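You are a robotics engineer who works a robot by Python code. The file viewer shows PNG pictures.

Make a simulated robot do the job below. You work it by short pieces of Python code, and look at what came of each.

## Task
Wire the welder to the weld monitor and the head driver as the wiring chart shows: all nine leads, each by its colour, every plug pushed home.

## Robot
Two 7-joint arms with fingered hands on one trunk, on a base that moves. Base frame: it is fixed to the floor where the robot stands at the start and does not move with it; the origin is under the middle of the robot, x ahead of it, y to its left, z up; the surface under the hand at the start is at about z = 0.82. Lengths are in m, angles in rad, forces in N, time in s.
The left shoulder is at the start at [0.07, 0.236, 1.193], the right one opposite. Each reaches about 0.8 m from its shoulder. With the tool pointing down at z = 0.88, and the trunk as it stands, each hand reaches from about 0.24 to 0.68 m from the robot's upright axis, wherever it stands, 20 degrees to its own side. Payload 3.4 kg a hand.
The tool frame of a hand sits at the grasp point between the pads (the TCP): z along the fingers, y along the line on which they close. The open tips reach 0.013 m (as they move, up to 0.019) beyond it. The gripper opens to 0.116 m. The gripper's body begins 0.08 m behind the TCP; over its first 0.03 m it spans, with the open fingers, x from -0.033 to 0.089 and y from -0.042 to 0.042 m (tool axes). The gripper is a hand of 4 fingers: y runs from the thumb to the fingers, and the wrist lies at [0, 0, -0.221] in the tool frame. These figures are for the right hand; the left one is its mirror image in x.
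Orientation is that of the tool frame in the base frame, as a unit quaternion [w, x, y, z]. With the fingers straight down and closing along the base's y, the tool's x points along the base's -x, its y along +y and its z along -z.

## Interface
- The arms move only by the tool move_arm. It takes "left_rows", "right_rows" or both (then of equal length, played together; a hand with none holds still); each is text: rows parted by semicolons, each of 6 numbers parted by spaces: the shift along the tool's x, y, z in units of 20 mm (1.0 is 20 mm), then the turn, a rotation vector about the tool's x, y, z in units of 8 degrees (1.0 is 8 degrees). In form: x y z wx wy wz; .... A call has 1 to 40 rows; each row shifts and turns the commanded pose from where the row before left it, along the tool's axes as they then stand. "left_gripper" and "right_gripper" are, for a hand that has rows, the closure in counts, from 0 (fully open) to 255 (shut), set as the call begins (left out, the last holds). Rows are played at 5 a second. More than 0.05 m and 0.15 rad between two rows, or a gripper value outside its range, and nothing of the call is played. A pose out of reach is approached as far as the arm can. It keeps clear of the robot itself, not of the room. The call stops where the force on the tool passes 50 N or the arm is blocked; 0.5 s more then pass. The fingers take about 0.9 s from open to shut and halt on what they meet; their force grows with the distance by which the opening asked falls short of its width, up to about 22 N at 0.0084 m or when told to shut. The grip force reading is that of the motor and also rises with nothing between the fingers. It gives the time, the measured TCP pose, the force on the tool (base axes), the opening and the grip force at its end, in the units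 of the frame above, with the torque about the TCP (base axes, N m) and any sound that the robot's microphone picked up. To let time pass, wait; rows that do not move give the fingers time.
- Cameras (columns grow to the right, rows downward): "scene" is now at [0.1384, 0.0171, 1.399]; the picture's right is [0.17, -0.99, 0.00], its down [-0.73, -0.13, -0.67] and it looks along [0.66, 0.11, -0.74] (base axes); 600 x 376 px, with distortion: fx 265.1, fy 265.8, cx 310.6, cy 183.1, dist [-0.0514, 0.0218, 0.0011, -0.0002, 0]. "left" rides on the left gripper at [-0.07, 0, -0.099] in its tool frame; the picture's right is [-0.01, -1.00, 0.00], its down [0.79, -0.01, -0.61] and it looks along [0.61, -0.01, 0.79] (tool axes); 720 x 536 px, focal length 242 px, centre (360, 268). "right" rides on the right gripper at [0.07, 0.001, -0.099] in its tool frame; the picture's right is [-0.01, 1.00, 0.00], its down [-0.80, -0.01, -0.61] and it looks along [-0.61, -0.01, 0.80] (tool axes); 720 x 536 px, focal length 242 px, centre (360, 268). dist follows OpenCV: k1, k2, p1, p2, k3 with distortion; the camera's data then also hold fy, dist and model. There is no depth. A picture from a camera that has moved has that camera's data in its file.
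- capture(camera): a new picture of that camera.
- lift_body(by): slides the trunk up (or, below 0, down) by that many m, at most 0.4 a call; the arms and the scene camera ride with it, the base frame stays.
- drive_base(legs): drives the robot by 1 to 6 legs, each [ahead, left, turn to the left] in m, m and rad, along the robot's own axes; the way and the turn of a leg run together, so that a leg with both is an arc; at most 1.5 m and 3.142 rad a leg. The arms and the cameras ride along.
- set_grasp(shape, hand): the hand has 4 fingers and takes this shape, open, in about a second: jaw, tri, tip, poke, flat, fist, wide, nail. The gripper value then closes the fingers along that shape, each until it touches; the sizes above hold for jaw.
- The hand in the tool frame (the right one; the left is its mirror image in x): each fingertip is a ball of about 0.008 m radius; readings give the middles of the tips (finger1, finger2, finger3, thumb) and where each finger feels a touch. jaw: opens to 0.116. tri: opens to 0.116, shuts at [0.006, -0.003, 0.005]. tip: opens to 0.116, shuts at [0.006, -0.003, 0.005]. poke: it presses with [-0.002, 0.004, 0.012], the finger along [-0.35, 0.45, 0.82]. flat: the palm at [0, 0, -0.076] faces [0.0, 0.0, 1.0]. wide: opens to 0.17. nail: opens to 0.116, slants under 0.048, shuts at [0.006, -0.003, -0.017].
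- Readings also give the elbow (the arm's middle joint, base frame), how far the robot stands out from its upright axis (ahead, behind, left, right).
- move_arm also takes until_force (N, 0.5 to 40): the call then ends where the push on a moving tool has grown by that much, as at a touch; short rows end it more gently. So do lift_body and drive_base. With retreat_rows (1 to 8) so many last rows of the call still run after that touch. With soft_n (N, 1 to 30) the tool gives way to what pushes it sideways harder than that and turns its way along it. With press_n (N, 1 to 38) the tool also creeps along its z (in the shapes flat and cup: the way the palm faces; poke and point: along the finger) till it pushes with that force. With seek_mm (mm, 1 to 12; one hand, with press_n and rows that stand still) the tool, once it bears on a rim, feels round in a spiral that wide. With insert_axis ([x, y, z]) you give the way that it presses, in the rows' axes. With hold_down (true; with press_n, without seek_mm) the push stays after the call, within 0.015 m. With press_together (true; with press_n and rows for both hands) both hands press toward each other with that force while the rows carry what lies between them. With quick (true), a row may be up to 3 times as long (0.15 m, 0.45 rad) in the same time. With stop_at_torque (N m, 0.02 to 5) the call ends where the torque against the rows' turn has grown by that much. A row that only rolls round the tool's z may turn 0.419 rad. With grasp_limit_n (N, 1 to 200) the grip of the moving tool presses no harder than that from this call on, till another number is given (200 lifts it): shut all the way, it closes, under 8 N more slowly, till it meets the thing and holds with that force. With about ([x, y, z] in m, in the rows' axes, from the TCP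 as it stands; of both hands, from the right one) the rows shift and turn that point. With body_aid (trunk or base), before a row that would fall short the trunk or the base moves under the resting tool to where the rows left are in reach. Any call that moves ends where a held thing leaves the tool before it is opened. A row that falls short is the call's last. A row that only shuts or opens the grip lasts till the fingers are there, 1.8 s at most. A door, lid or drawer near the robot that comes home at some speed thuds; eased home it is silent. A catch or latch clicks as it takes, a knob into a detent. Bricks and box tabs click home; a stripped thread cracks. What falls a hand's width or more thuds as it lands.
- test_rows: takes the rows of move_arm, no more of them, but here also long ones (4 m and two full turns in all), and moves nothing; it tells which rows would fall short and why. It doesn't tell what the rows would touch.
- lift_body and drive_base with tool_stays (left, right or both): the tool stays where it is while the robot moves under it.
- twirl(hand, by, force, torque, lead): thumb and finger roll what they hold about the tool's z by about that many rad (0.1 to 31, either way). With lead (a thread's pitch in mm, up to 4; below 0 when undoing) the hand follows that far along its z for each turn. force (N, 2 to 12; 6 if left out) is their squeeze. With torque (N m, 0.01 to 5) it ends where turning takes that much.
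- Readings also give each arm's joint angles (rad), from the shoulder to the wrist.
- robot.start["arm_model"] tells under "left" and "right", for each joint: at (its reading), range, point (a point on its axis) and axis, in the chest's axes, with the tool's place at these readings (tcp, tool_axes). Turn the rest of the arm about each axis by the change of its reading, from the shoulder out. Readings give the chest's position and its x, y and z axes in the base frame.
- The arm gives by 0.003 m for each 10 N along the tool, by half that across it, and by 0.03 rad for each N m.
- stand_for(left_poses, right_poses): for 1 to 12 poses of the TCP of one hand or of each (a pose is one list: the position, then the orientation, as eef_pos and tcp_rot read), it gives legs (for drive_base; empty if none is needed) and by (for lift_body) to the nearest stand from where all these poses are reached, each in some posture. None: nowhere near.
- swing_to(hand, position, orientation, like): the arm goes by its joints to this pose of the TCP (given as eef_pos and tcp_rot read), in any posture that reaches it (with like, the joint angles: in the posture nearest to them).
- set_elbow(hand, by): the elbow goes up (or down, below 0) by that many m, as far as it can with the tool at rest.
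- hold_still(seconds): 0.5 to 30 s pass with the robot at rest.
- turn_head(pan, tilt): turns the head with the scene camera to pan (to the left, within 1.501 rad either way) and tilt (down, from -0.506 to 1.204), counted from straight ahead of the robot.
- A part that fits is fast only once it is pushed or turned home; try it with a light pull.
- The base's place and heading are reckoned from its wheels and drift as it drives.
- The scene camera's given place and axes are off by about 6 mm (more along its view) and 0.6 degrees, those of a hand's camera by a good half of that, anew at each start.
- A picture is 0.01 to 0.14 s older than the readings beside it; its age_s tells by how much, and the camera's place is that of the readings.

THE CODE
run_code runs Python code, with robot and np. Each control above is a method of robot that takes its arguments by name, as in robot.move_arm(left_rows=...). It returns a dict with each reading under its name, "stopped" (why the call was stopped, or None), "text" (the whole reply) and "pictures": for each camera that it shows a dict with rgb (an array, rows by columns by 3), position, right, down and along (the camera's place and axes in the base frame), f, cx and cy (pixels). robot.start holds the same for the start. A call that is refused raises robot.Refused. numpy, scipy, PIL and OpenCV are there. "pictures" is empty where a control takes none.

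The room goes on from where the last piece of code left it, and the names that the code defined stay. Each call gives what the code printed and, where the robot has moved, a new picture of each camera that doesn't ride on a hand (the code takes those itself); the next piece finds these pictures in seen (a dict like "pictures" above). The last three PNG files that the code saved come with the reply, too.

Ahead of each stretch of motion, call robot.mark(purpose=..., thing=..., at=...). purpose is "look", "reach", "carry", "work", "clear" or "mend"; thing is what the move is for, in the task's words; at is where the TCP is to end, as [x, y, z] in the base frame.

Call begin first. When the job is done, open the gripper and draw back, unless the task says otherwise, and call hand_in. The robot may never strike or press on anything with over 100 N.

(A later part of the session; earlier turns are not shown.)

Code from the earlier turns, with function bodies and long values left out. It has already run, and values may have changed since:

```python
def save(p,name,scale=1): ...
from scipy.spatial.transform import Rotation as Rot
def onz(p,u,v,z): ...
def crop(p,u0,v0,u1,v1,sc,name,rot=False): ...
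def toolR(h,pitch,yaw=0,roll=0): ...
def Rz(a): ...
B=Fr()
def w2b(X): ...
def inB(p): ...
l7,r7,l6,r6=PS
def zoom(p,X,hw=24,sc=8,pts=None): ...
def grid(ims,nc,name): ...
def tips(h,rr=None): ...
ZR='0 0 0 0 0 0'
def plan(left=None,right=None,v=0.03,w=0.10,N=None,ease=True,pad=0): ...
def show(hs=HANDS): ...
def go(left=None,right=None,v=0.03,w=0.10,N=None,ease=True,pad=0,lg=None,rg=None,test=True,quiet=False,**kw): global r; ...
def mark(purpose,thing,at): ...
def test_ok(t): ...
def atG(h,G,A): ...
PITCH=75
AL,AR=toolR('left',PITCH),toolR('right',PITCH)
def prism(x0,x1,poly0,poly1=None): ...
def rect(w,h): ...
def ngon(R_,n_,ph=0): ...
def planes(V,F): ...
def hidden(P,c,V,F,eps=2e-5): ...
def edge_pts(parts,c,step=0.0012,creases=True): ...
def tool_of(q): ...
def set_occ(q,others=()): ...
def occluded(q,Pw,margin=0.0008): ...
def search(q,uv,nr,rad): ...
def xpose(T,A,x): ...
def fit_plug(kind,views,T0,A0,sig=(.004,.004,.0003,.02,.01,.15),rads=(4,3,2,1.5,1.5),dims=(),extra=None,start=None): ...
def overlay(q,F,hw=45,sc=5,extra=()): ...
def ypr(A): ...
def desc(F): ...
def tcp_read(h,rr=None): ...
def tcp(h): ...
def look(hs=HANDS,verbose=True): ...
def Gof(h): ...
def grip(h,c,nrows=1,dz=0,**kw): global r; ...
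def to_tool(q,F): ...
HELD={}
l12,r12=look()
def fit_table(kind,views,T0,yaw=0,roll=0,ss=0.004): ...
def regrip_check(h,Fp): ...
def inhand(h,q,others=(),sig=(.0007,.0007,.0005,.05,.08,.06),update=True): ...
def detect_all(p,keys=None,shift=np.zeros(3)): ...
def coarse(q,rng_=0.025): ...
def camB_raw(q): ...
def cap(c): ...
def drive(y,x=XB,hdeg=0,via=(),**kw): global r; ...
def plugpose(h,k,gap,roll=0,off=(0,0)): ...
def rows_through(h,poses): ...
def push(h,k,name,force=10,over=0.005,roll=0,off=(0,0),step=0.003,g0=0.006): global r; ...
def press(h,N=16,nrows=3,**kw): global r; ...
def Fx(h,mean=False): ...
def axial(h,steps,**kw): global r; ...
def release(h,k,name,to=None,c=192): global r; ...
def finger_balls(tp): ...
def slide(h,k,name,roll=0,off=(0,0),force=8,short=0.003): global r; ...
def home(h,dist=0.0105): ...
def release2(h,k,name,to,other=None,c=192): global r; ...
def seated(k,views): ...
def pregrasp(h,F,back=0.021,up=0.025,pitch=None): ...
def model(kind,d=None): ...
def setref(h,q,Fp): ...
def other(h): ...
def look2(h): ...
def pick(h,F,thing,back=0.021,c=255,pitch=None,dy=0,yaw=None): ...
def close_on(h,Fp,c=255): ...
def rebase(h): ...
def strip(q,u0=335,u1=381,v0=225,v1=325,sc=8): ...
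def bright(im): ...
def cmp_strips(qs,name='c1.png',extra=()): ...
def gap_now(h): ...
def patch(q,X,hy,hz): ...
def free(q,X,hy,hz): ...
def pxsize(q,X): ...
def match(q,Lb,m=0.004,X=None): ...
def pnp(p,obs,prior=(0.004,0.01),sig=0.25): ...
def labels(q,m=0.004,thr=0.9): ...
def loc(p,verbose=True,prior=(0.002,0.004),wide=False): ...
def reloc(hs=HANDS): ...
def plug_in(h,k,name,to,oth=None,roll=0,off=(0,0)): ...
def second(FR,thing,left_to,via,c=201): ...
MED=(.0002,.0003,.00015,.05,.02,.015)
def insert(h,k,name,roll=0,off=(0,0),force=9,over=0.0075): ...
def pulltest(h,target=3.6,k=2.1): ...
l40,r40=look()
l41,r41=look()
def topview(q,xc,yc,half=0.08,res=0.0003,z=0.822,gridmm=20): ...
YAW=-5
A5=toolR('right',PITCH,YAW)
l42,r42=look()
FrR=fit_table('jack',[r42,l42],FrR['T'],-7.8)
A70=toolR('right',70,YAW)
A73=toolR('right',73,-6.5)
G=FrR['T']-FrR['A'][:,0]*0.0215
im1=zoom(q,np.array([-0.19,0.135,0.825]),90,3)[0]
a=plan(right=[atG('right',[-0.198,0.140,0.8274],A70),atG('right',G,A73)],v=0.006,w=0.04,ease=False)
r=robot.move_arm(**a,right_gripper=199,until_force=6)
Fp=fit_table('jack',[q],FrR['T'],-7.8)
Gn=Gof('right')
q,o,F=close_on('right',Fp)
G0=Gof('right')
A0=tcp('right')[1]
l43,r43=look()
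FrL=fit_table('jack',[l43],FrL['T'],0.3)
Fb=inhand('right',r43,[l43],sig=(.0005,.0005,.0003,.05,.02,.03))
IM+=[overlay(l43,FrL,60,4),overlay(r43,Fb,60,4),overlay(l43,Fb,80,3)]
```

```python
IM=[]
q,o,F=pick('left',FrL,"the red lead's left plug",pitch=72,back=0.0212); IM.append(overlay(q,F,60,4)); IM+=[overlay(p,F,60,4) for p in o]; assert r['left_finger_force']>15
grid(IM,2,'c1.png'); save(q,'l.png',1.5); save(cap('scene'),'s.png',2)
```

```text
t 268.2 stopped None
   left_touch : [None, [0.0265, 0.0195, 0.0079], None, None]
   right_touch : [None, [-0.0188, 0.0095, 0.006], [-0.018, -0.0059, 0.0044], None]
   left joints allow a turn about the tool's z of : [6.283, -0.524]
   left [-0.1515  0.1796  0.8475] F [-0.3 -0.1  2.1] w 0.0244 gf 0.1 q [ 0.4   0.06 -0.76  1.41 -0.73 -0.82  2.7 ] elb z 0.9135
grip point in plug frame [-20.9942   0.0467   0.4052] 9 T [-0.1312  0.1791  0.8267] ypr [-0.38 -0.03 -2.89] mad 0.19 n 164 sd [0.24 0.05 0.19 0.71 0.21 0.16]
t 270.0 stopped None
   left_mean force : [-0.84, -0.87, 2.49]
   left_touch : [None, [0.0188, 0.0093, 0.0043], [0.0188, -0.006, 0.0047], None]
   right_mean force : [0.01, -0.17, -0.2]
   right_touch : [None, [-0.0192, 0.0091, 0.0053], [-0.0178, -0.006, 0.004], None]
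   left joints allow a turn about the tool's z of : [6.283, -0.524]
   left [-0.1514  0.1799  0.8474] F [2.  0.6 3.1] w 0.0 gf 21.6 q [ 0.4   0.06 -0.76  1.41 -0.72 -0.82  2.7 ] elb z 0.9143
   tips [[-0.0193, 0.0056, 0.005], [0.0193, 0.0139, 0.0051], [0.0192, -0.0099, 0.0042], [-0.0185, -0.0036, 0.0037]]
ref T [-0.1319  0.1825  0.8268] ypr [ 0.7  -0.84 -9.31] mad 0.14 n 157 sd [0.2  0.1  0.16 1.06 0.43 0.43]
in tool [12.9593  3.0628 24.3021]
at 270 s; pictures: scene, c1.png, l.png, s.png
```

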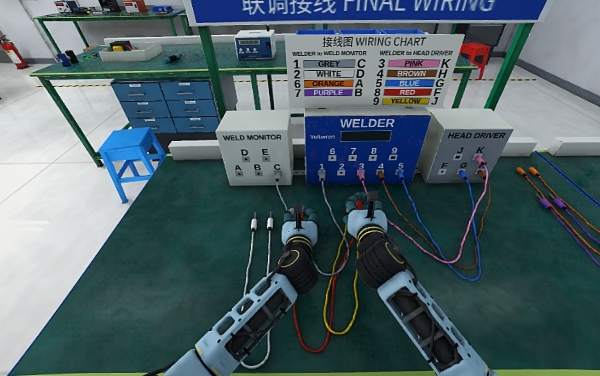

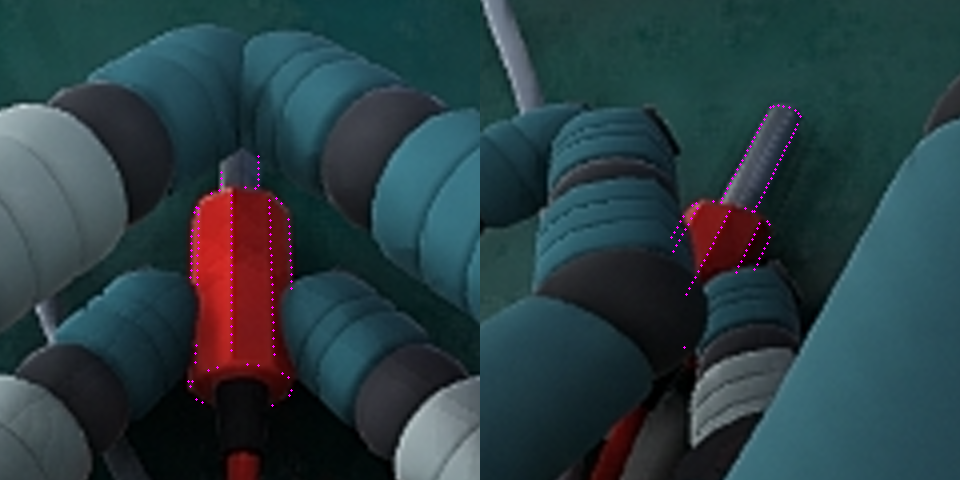

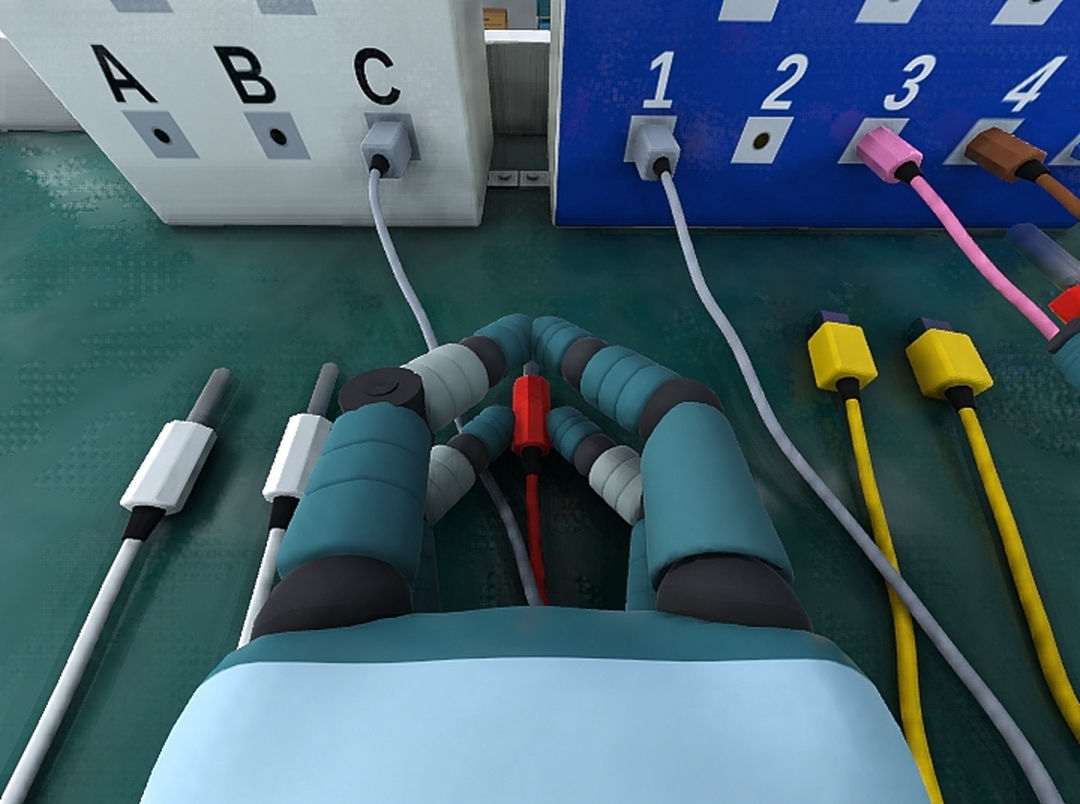

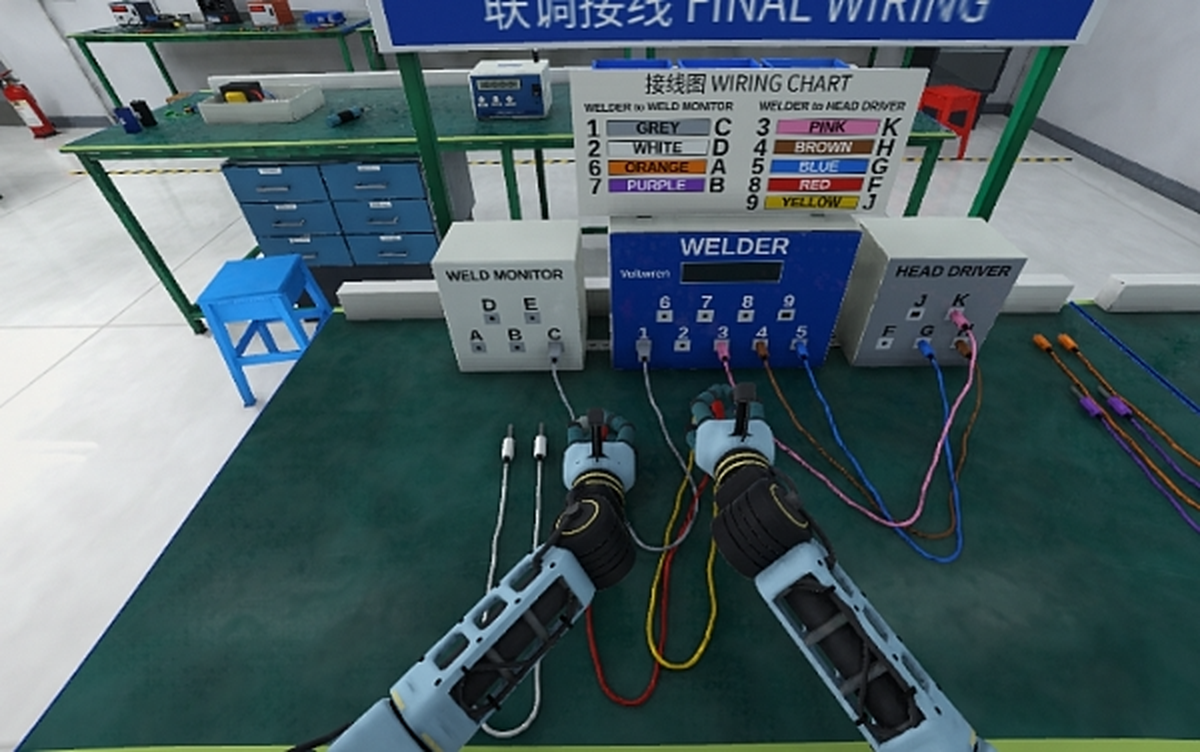

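```python
G0=Gof('left'); A0=tcp('left')[1]; mark("carry","the red lead",[-0.18,0.2,1.14])
go([atG('left',G0+[-0.002,0,0.03],A0),atG('left',[-0.18,0.20,1.12],AL)],[atG('right',[-0.18,0.04,1.12],AR)],v=0.025)
l44,r44=look(); Fa=inhand('left',l44,[r44],sig=MED); Fb=inhand('right',r44,[l44],sig=MED)
save(cap('scene'),'s.png',2); save(l44,'l.png',1.5); save(r44,'r.png',1.5)
```

```text
t 273.2 stopped None
   left_touch : [None, [0.0182, 0.0087, 0.0051], [0.0189, -0.0061, 0.004], None]
   right_touch : [None, [-0.0189, 0.009, 0.0044], [-0.0179, -0.006, 0.0032], None]
   left joints allow a turn about the tool's z of : [6.283, -0.698]
   right joints allow a turn about the tool's z of : [0.873, -6.283]
   left [-0.1797  0.1996  1.1387] F [-0.1  0.4 -0.5] w 0.0 gf 22.3 q [ 0.75 -0.01 -0.59  1.93 -0.31 -1.46  2.12] elb z 0.9738
   right [-0.1807  0.0418  1.1388] F [-0.5 -0.  -0.3] w 0.0001 gf 22.2 q [ 0.69  0.1  -0.49  2.04 -0.22 -1.44  2.06] elb z 0.9658
left loc 4 d [0.2 0.8 0.3] mm [-0.07 -0.   -0.06] deg res 0.025
right loc 7 d [ 0.  -1.2 -0.8] mm [-0.03  0.05 -0.12] deg res 0.033
left tip [-130.7754  202.4459 1122.4079] shift in hand [-0.05 -0.33  0.42] [-0.5 -0.9 -0.8] ypr [ 0.67 -4.2  -9.92] mad 0.21 n 183
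right tip [-131.0832   39.7533 1121.9878] shift in hand [0.11 0.13 0.35] [ 1.8 -0.7  0.4] ypr [-0.53 -3.72  8.5 ] mad 0.33 n 163
at 274 s; pictures: scene, s.png, l.png, r.png
```

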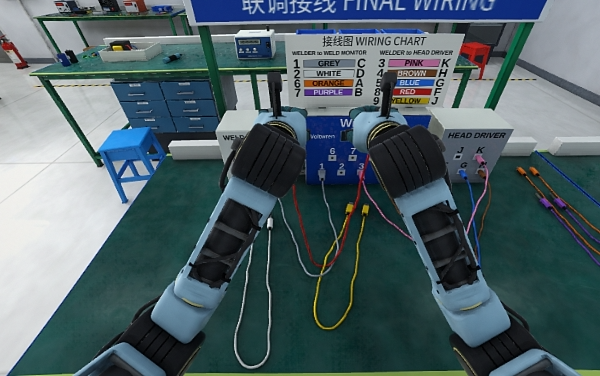

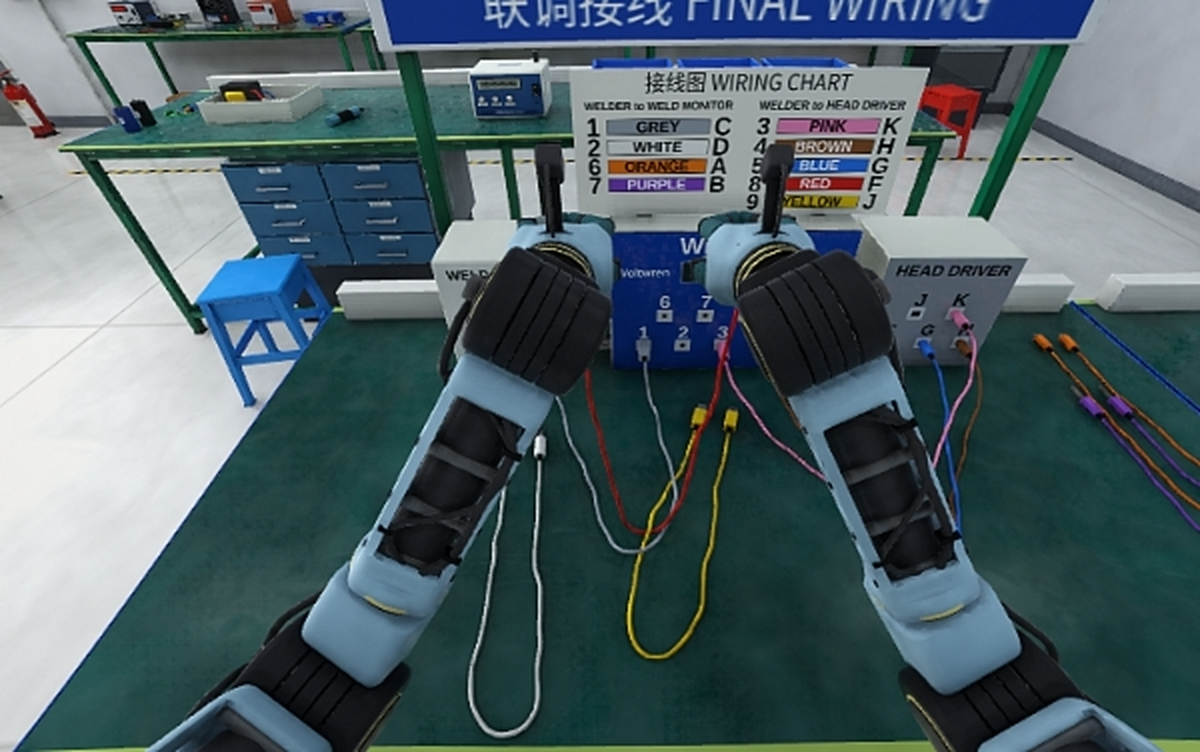

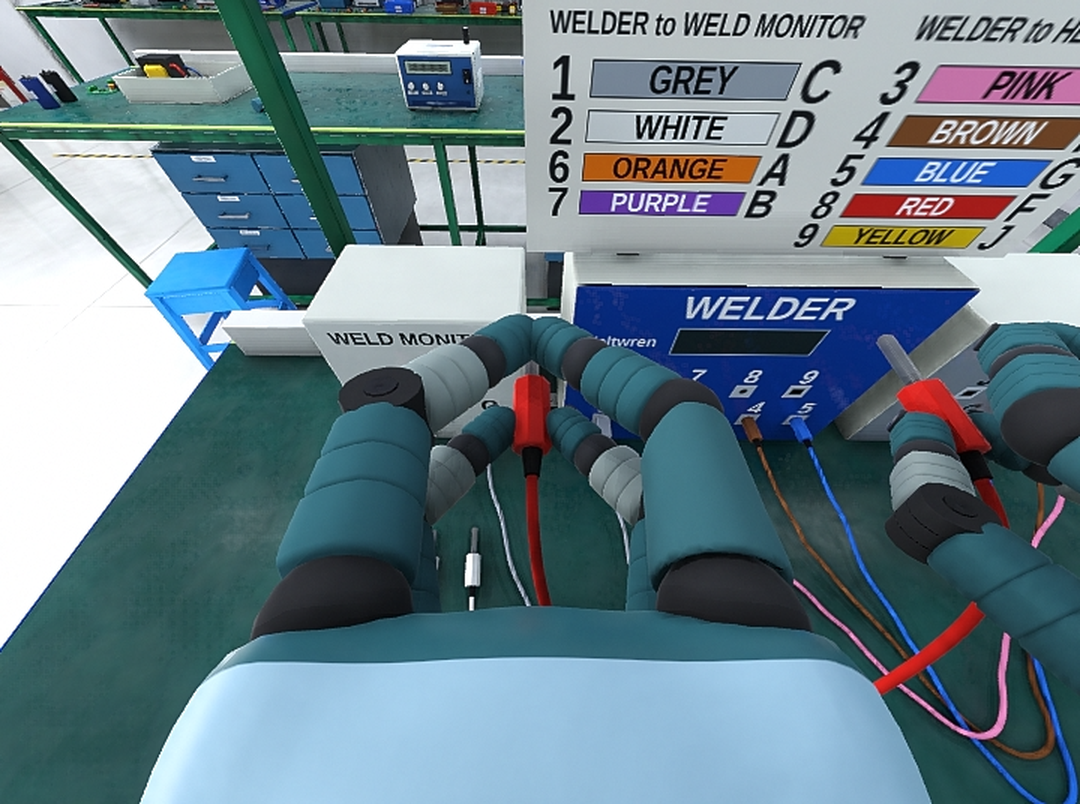

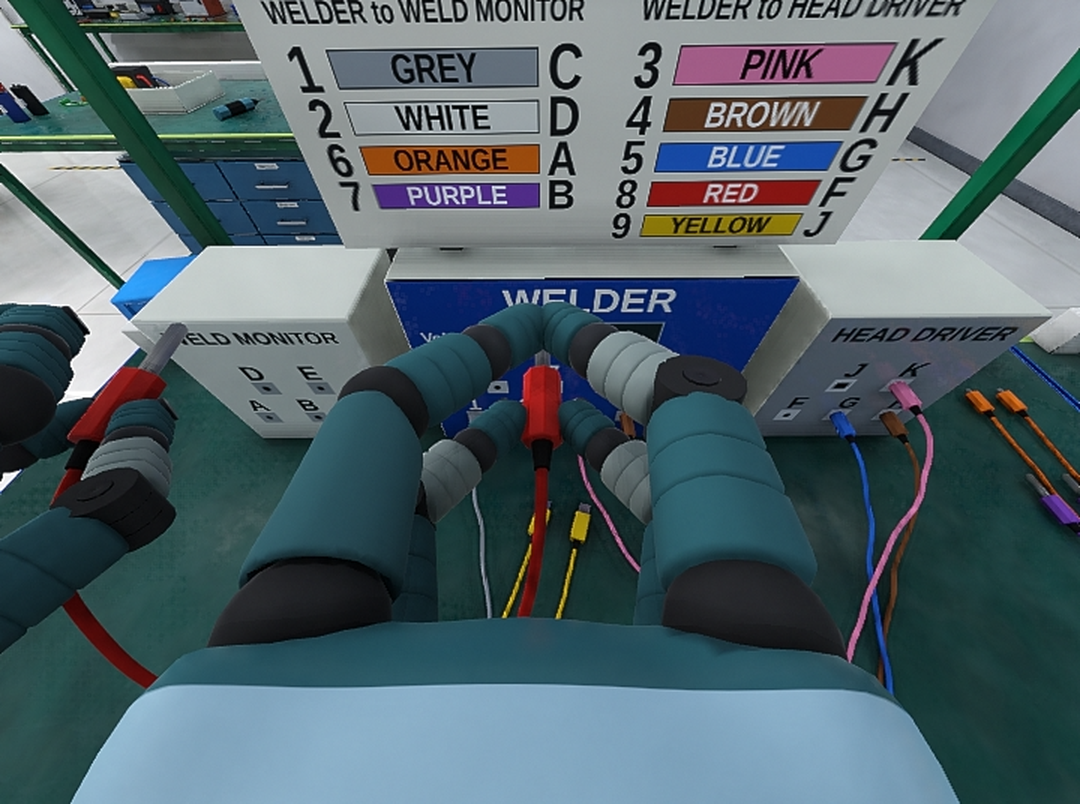

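```python
ss=[cap('scene')['rgb'].astype(float) for i in range(6)]; s44=dict(cap('scene')); s44['rgb']=np.mean(ss,0).astype('uint8')
crop(s44,280,215,380,315,10,'c1.png')
sB=inB(s44); print([onz(sB,322.5,266,z) for z in (0.822,0.835,0.85)])
```

```text
[array([-0.2993,  0.1177,  0.822 ]), array([-0.3075,  0.1183,  0.835 ]), array([-0.317 ,  0.1191,  0.85  ])]
at 274 s; pictures: c1.png
```

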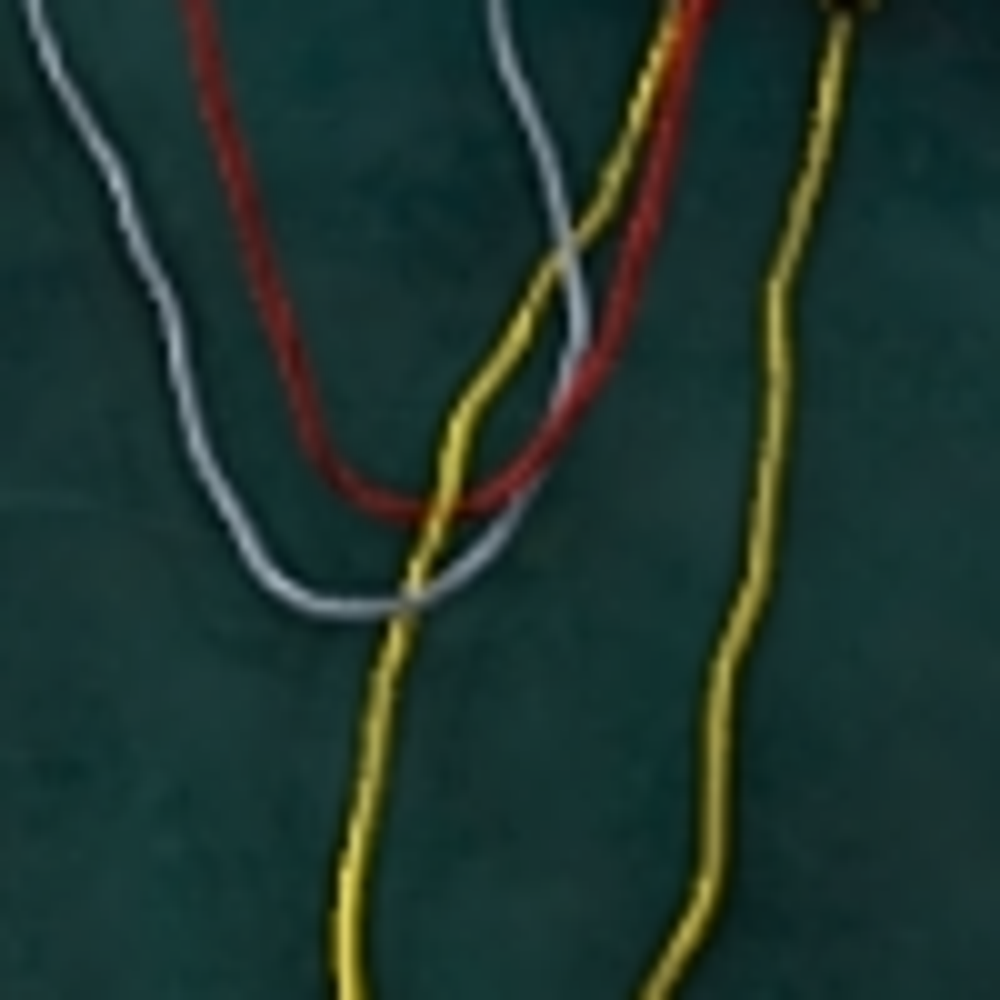

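```python
rebase('left'); rebase('right'); HELD['left']['q0']=l44; HELD['right']['q0']=r44
wl=[atG('left',[-0.185,0.185,1.02],AL),atG('left',[-0.19,0.17,0.945],AL)]
wr=[atG('right',[-0.16,-0.13,1.02],AR),atG('right',[-0.11,-0.24,0.905],AR),plugpose('right','F',0.012)]
mark("carry","the red lead",wr[-1][0]); go(wl,wr,v=0.028)
l45,r45=look(); Fb=inhand('right',r45,sig=MED)
cmp_strips([HELD['right']['q0'],r45],'c2.png'); save(r45,'r.png',1.5); save(cap('scene'),'s.png',2)
```

```text
t 278.2 stopped None
   left_touch : [None, [0.0189, 0.0087, 0.0048], [0.0189, -0.0062, 0.0034], None]
   right_touch : [None, [-0.0195, 0.0086, 0.005], [-0.02, -0.0054, 0.0045], None]
   left joints allow a turn about the tool's z of : [6.283, -0.698]
   right joints allow a turn about the tool's z of : [3.665, -6.283]
   left [-0.1888  0.1699  0.9659] F [ 1.4 -0.6  0.5] w 0.0 gf 21.8 q [ 0.42  0.08 -0.78  1.8  -0.61 -1.12  2.47] elb z 0.9156
   right [-0.0604 -0.2547  0.8912] F [0.3 0.4 0.9] w 0.0001 gf 21.5 q [ 0.56  0.62 -0.34  1.14  0.7  -0.34  1.56] elb z 0.9804
left loc 29 d [ 0.5 -0.1  0.7] mm [ 0.04 -0.02 -0.12] deg res 0.035
right loc 6 d [-0.3 -0.3  0. ] mm [-0.09  0.07 -0.1 ] deg res 0.061
right tip [ -12.3328 -255.6831  869.7137] shift in hand [-0.06  0.05 -0.01] [ 0.3 -0.1 -0.4] ypr [-0.15 -0.17  8.86] mad 0.22 n 51
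at 278 s; pictures: scene, c2.png, r.png, s.png
```

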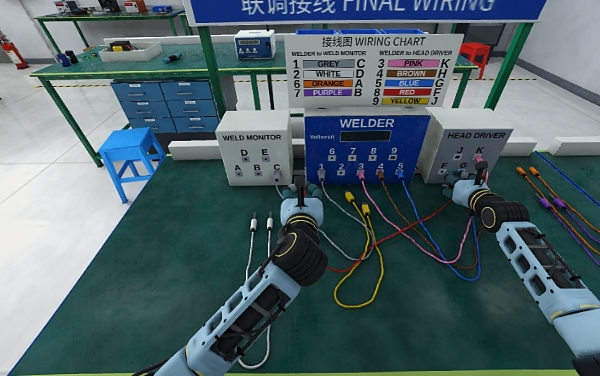

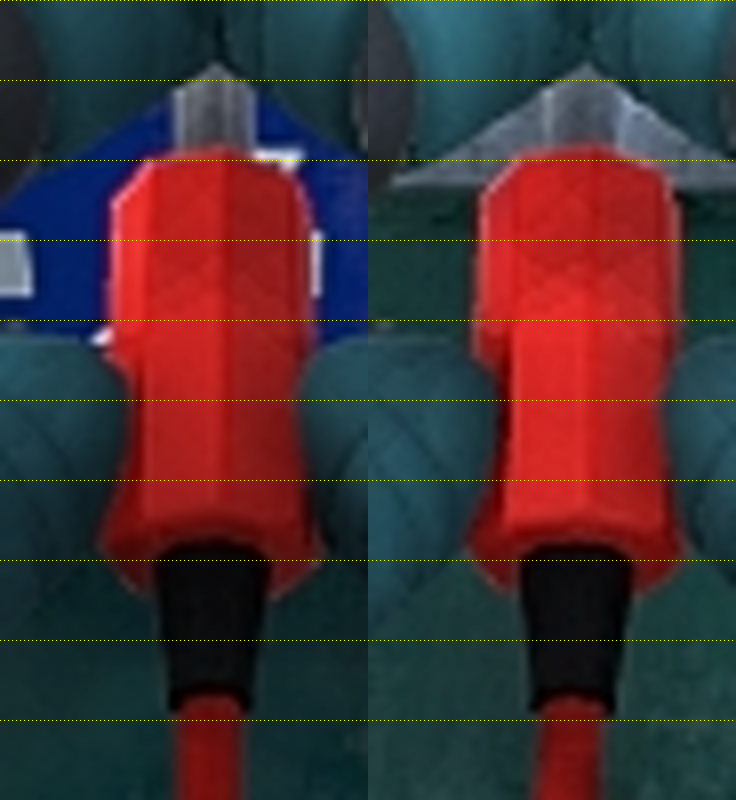

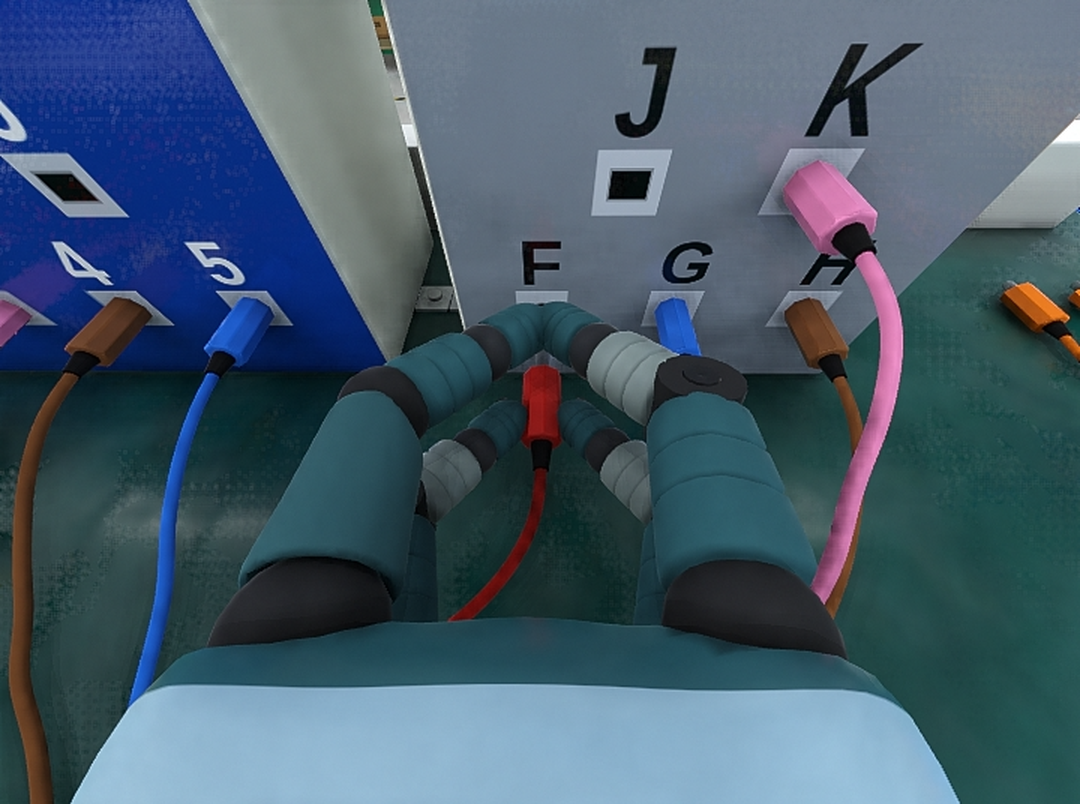

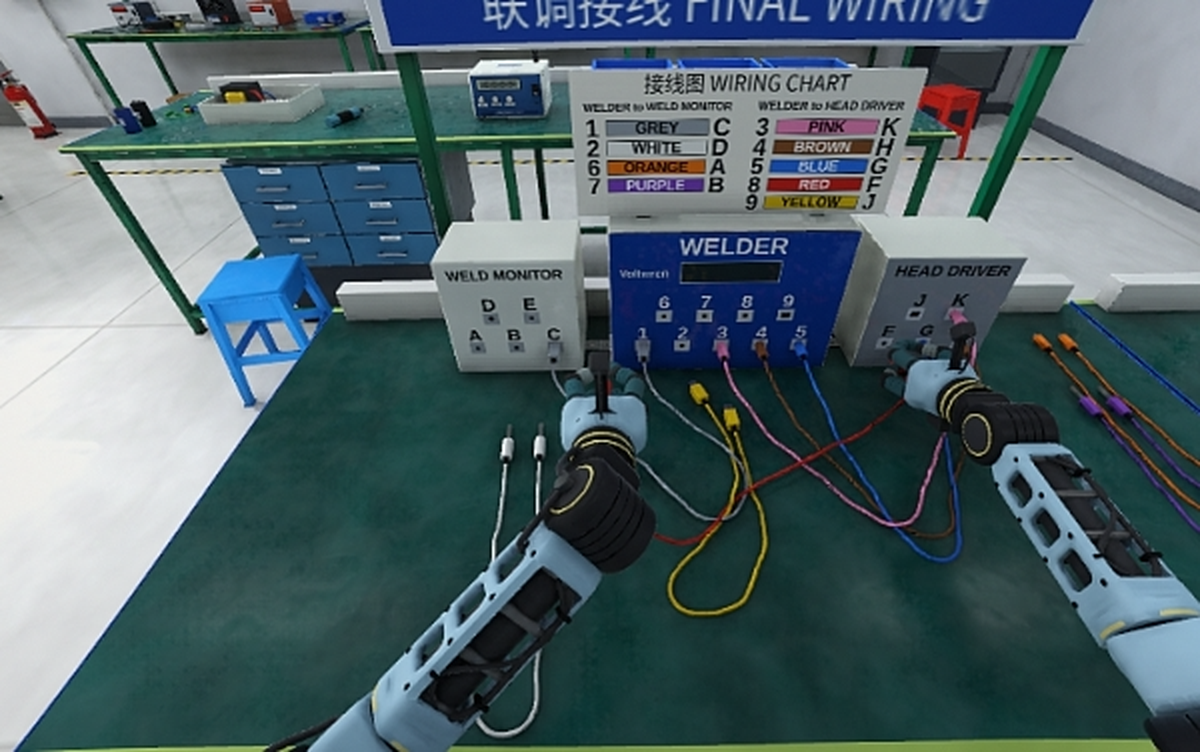

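```python
t=robot.test_rows(**plan(right=[plugpose('right','F',-0.036)])); print(t['text'][:100]); assert test_ok(t)
IM=[]
plug_in('right','F',"the red plug in socket F",[atG('right',[-0.07,-0.25,0.90],AR),atG('right',[-0.15,-0.12,0.92],AR),atG('right',[-0.16,-0.01,0.895],AR)])
l46,r46=look(); IM.append(overlay(r46,seated('F',[r46]),60,4)); grid(IM,2,'c1.png'); save(r46,'r.png',2); grid([topview(q,-0.13,0.02,0.1,0.0003) for q in (r46,l46)],2,'c2.png')
```

```text
every row is in reach
right fingertips at the last pose, as now bent (base frame): [[0.405, 0.111, 0
t 280.4 stopped None
   left_touch : [None, [0.0182, 0.0083, 0.0061], [0.0187, -0.0061, 0.0048], None]
   right_touch : [None, [-0.0187, 0.0089, 0.0048], [-0.0188, -0.0059, 0.0056], None]
   right joints allow a turn about the tool's z of : [3.665, -6.283]
   right [-0.0378 -0.2534  0.891 ] F [-3.1  1.2 -0.2] w 0.0001 gf 21.9 q [ 0.69  0.58 -0.43  0.97  0.81 -0.3   1.46] elb z 0.993
   short of the aim by 0.8 mm
   depth 10.2 mm
t 282.8 stopped stopped in row 8 (right hand): the force on the tool changed by as much as was asked; the commanded pose now lies on the row's line, as far along as the tool got
   left_touch : [None, [0.0186, 0.0089, 0.0047], [0.0192, -0.0058, 0.0037], None]
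   right_touch : [None, [-0.0189, 0.0081, 0.0041], [-0.019, -0.0066, 0.0053], None]
   right joints allow a turn about the tool's z of : [3.665, -6.283]
   stopped in row 8 (right hand) : the force on the tool changed by as much as was asked; the commanded pose now lies on the row's line, as far along as the tool got
   right [-0.0204 -0.2548  0.8892] F [-14.8   3.6   4.8] w 0.0001 gf 22.4 q [ 0.83  0.57 -0.6   0.78  1.06 -0.23  1.3 ] elb z 1.0177
right tip [  25.4419 -254.7157  867.5083] shift in hand [-0.9   1.27 -0.3 ] [1.9 0.4 0.4] ypr [ 0.76  0.92 10.9 ] mad 0.22 n 58
   body gap 2.5 mm 3
Traceback (most recent call last):
  File "code74", line 4, in <module>
    plug_in('right','F',"the red plug in socket F",[atG('right',[-0.07,-0.25,0.90],AR),atG('right',[-0.15,-0.12,0.92],AR),atG('right',[-0.16,-0.01,0.895],AR)])
    ~~~~~~~^^^^^^^^^^^^^^^^^^^^^^^^^^^^^^^^^^^^^^^^^^^^^^^^^^^^^^^^^^^^^^^^^^^^^^^^^^^^^^^^^^^^^^^^^^^^^^^^^^^^^^^^^^^^^^^^^^^^^^^^^^^^^^^^^^^^^^^^^^^^^^^^^^^^
  File "code58", line 6, in plug_in
    save(q,'r.png',2); grid(IM,2,'c1.png'); raise RuntimeError('not confirmed: %s %s'%(ok,fx))
                                            ^^^^^^^^^^^^^^^^^^^^^^^^^^^^^^^^^^^^^^^^^^^^^^^^^^
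RuntimeError: not confirmed: False 0
at 283 s; pictures: scene, r.png, c1.png
```

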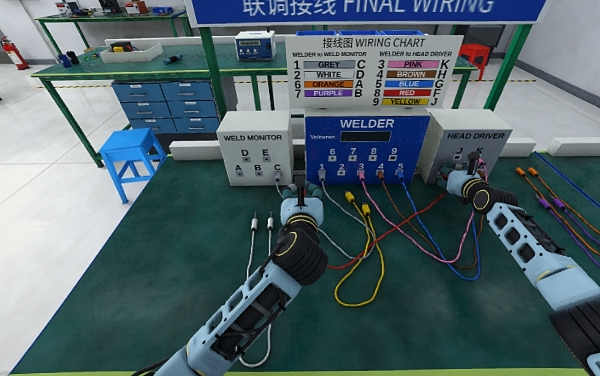

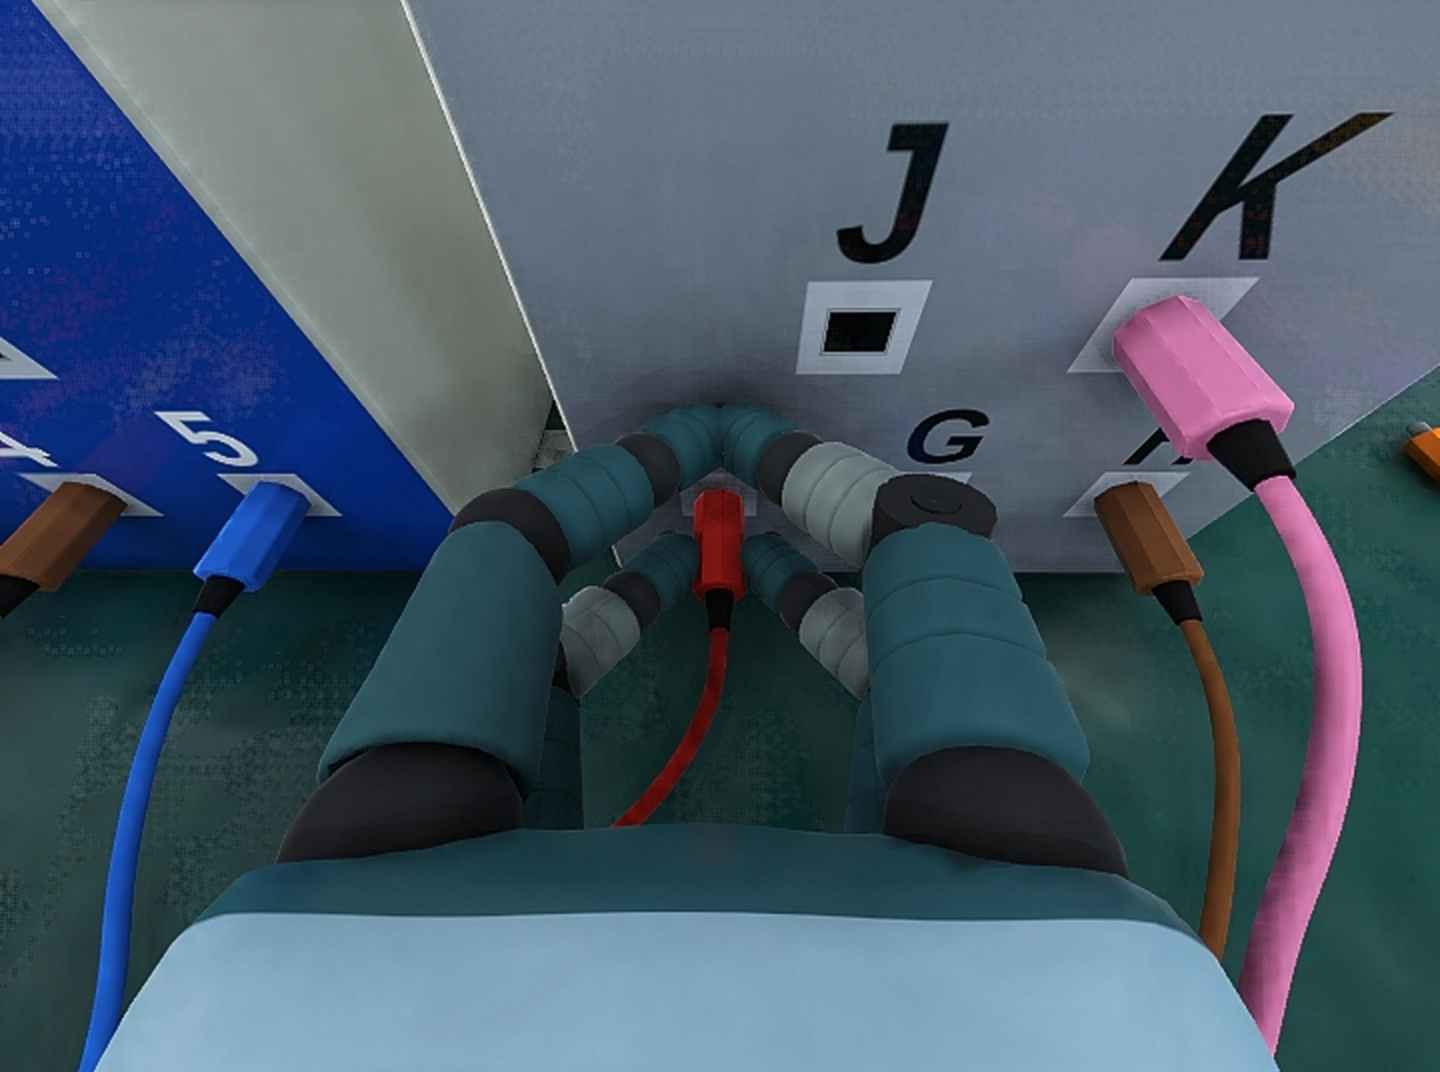

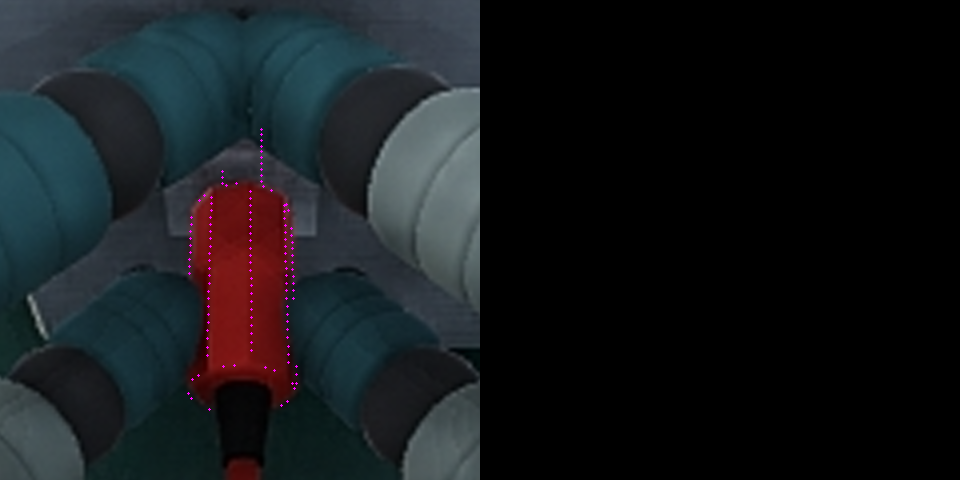

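```python
q,=look(['right']); T,A=tcp('right'); print(T+tips('right')@A.T,'pitch',np.degrees(np.arccos(-A[2,2])),ypr(A@AR.T)); print(r['right_torque'],Rz(-B.h)@np.array(r['right_torque']))
print(tcp_read('right')[0]+tips('right')@tcp_read('right')[1].T)
grid([zoom(q,T+A@[0.019,0,0.01],50,8)[0]],1,'c1.png')
```

```text
right loc 3 d [-0.6 -1.  -0.7] mm [ 0.04 -0.03 -0.13] deg res 0.027
[[-0.0099 -0.2625  0.9051]
 [-0.0237 -0.269   0.8694]
 [-0.0227 -0.2448  0.8697]
 [-0.0111 -0.253   0.905 ]] pitch 70.85495762724128 [0.89 4.15 0.42]
[-0.03, -0.03, -0.03] [ 0.0383  0.0182 -0.03  ]
[[-0.0088 -0.2614  0.9053]
 [-0.0226 -0.2678  0.8696]
 [-0.0216 -0.2436  0.8698]
 [-0.0099 -0.2518  0.9051]]
at 283 s; pictures: c1.png
```

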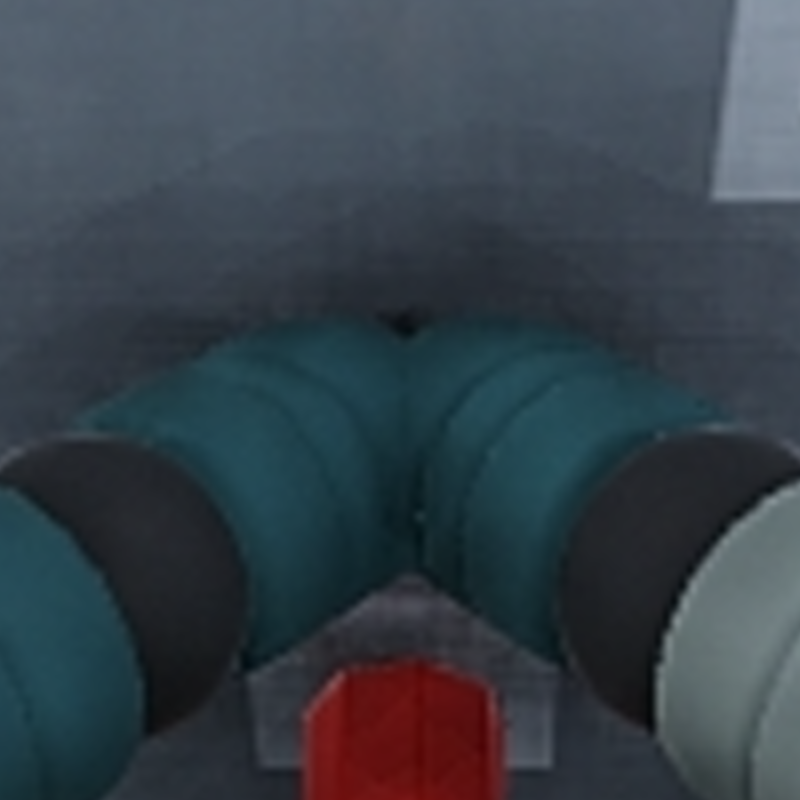

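```python
G0=Gof('right'); A0=tcp('right')[1]; A1=Rot.from_euler('y',-6,degrees=True).as_matrix()@A0; print(np.degrees(np.arccos(-A1[2,2])))
mark("mend","the red plug in socket F",atG('right',G0,A1)[0])
go(right=[atG('right',G0+[-0.001,0.0005,0.0007],A1)],N=4,ease=False,pad=1,until_force=14)
print(Rz(-B.h)@np.array(r['right_torque']))
hd=r.get('heard')
if not hd:
    d=(19+Fx('right'))/2.15/1000+0.002; print('push',d)
    mark("work","the red plug in socket F",atG('right',G0,A1)[0])
    axial('right',[d/3]*3+[0],until_force=20); hd=r.get('heard'); print(Rz(-B.h)@np.array(r['right_torque']))
q,o=look2('right'); F=inhand('right',q,sig=(.002,.001,.0005,.05,.15,.03),update=False); print(F['T']); grid([overlay(q,F,60,6)],1,'c1.png')
```

```text
76.85406396282164
t 284.4 stopped None
   left_touch : [None, [0.0191, 0.0089, 0.0049], [0.0188, -0.0059, 0.0043], None]
   right_touch : [None, [-0.0193, 0.0085, 0.0046], [-0.0192, -0.0064, 0.0046], None]
   right joints allow a turn about the tool's z of : [3.142, -6.283]
   right [-0.0228 -0.2554  0.8881] F [-8.9  1.9  4.7] w 0.0001 gf 21.9 q [ 0.83  0.6  -0.72  0.78  1.52 -0.07  0.95] elb z 1.014
[0.0227 0.183  0.04  ]
push 0.006706710639139079
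t 285.5 stopped None
   left_touch : [None, [0.0187, 0.0085, 0.0057], [0.0191, -0.0054, 0.0037], None]
   right_touch : [None, [-0.0183, 0.0079, 0.0039], [-0.0185, -0.0078, 0.0053], None]
   right joints allow a turn about the tool's z of : [3.316, -3.665]
   heard : snap
   right [-0.019  -0.2553  0.8873] F [-20.3   4.5   4.5] w 0.0001 gf 22.0 q [ 0.82  0.52 -0.55  0.7   1.69 -0.13  0.61] elb z 1.0086
[ 0.1007  0.2826 -0.02  ]
right tip [  28.5674 -254.312   865.9381] shift in hand [-1.23  0.92 -2.55] [ 1.1  6.3 -0.4] ypr [ 1.24  1.34 10.01] mad 0.17 n 51
[ 0.0007 -0.2549  0.8666]
at 286 s; pictures: scene, c1.png
```

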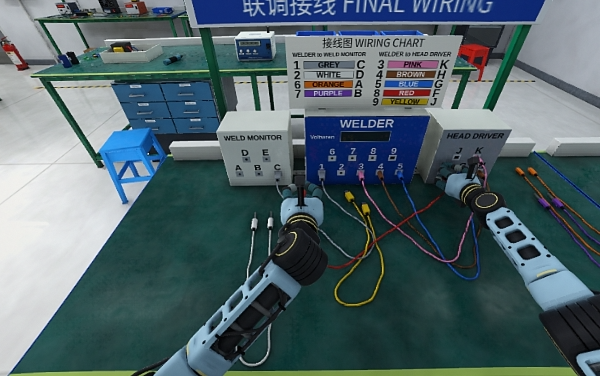

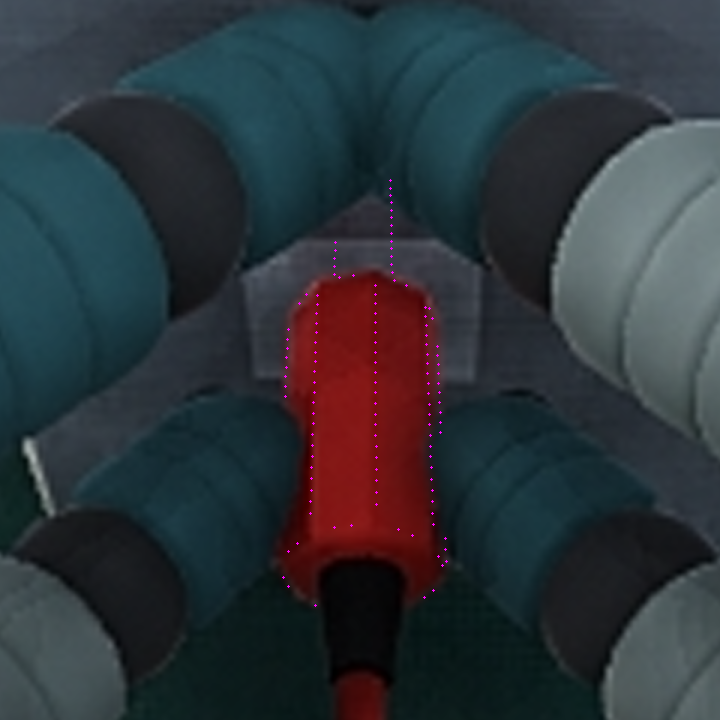

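```python
mark("work","red lead, plug in F",tcp('right')[0])
fx=pulltest('right')
q,F=gap_now('right'); IM=[overlay(q,F,60,4)]
save(q,'r.png',2); grid(IM,2,'c1.png')
print(Gof('right'), ypr(tcp('right')[1]@AR.T))
```

```text
t 287.1 stopped None
   left_touch : [None, [0.0196, 0.0093, 0.0047], [0.0194, -0.0065, 0.004], None]
   right_touch : [None, [-0.0185, 0.0094, 0.0053], [-0.0186, -0.0061, 0.0055], None]
   right joints allow a turn about the tool's z of : [3.84, -6.283]
   right [-0.0212 -0.2526  0.8881] F [ 8.7 -0.3  2.2] w 0.0001 gf 22.0 q [ 0.78  0.6  -0.65  0.82  1.33 -0.07  1.1 ] elb z 1.0092
   pull 8.7 N
right tip [  26.5284 -254.9973  872.1241] shift in hand [-0.98  0.38 -0.18] [ 3.1  0.2 -0.7] ypr [-0.18 -5.31 12.04] mad 0.32 n 46
   body gap 1.3 mm 4
[-0.0218 -0.2549  0.8688] [ 1.03 -2.03  0.26]
at 287 s; pictures: scene, r.png, c1.png
```

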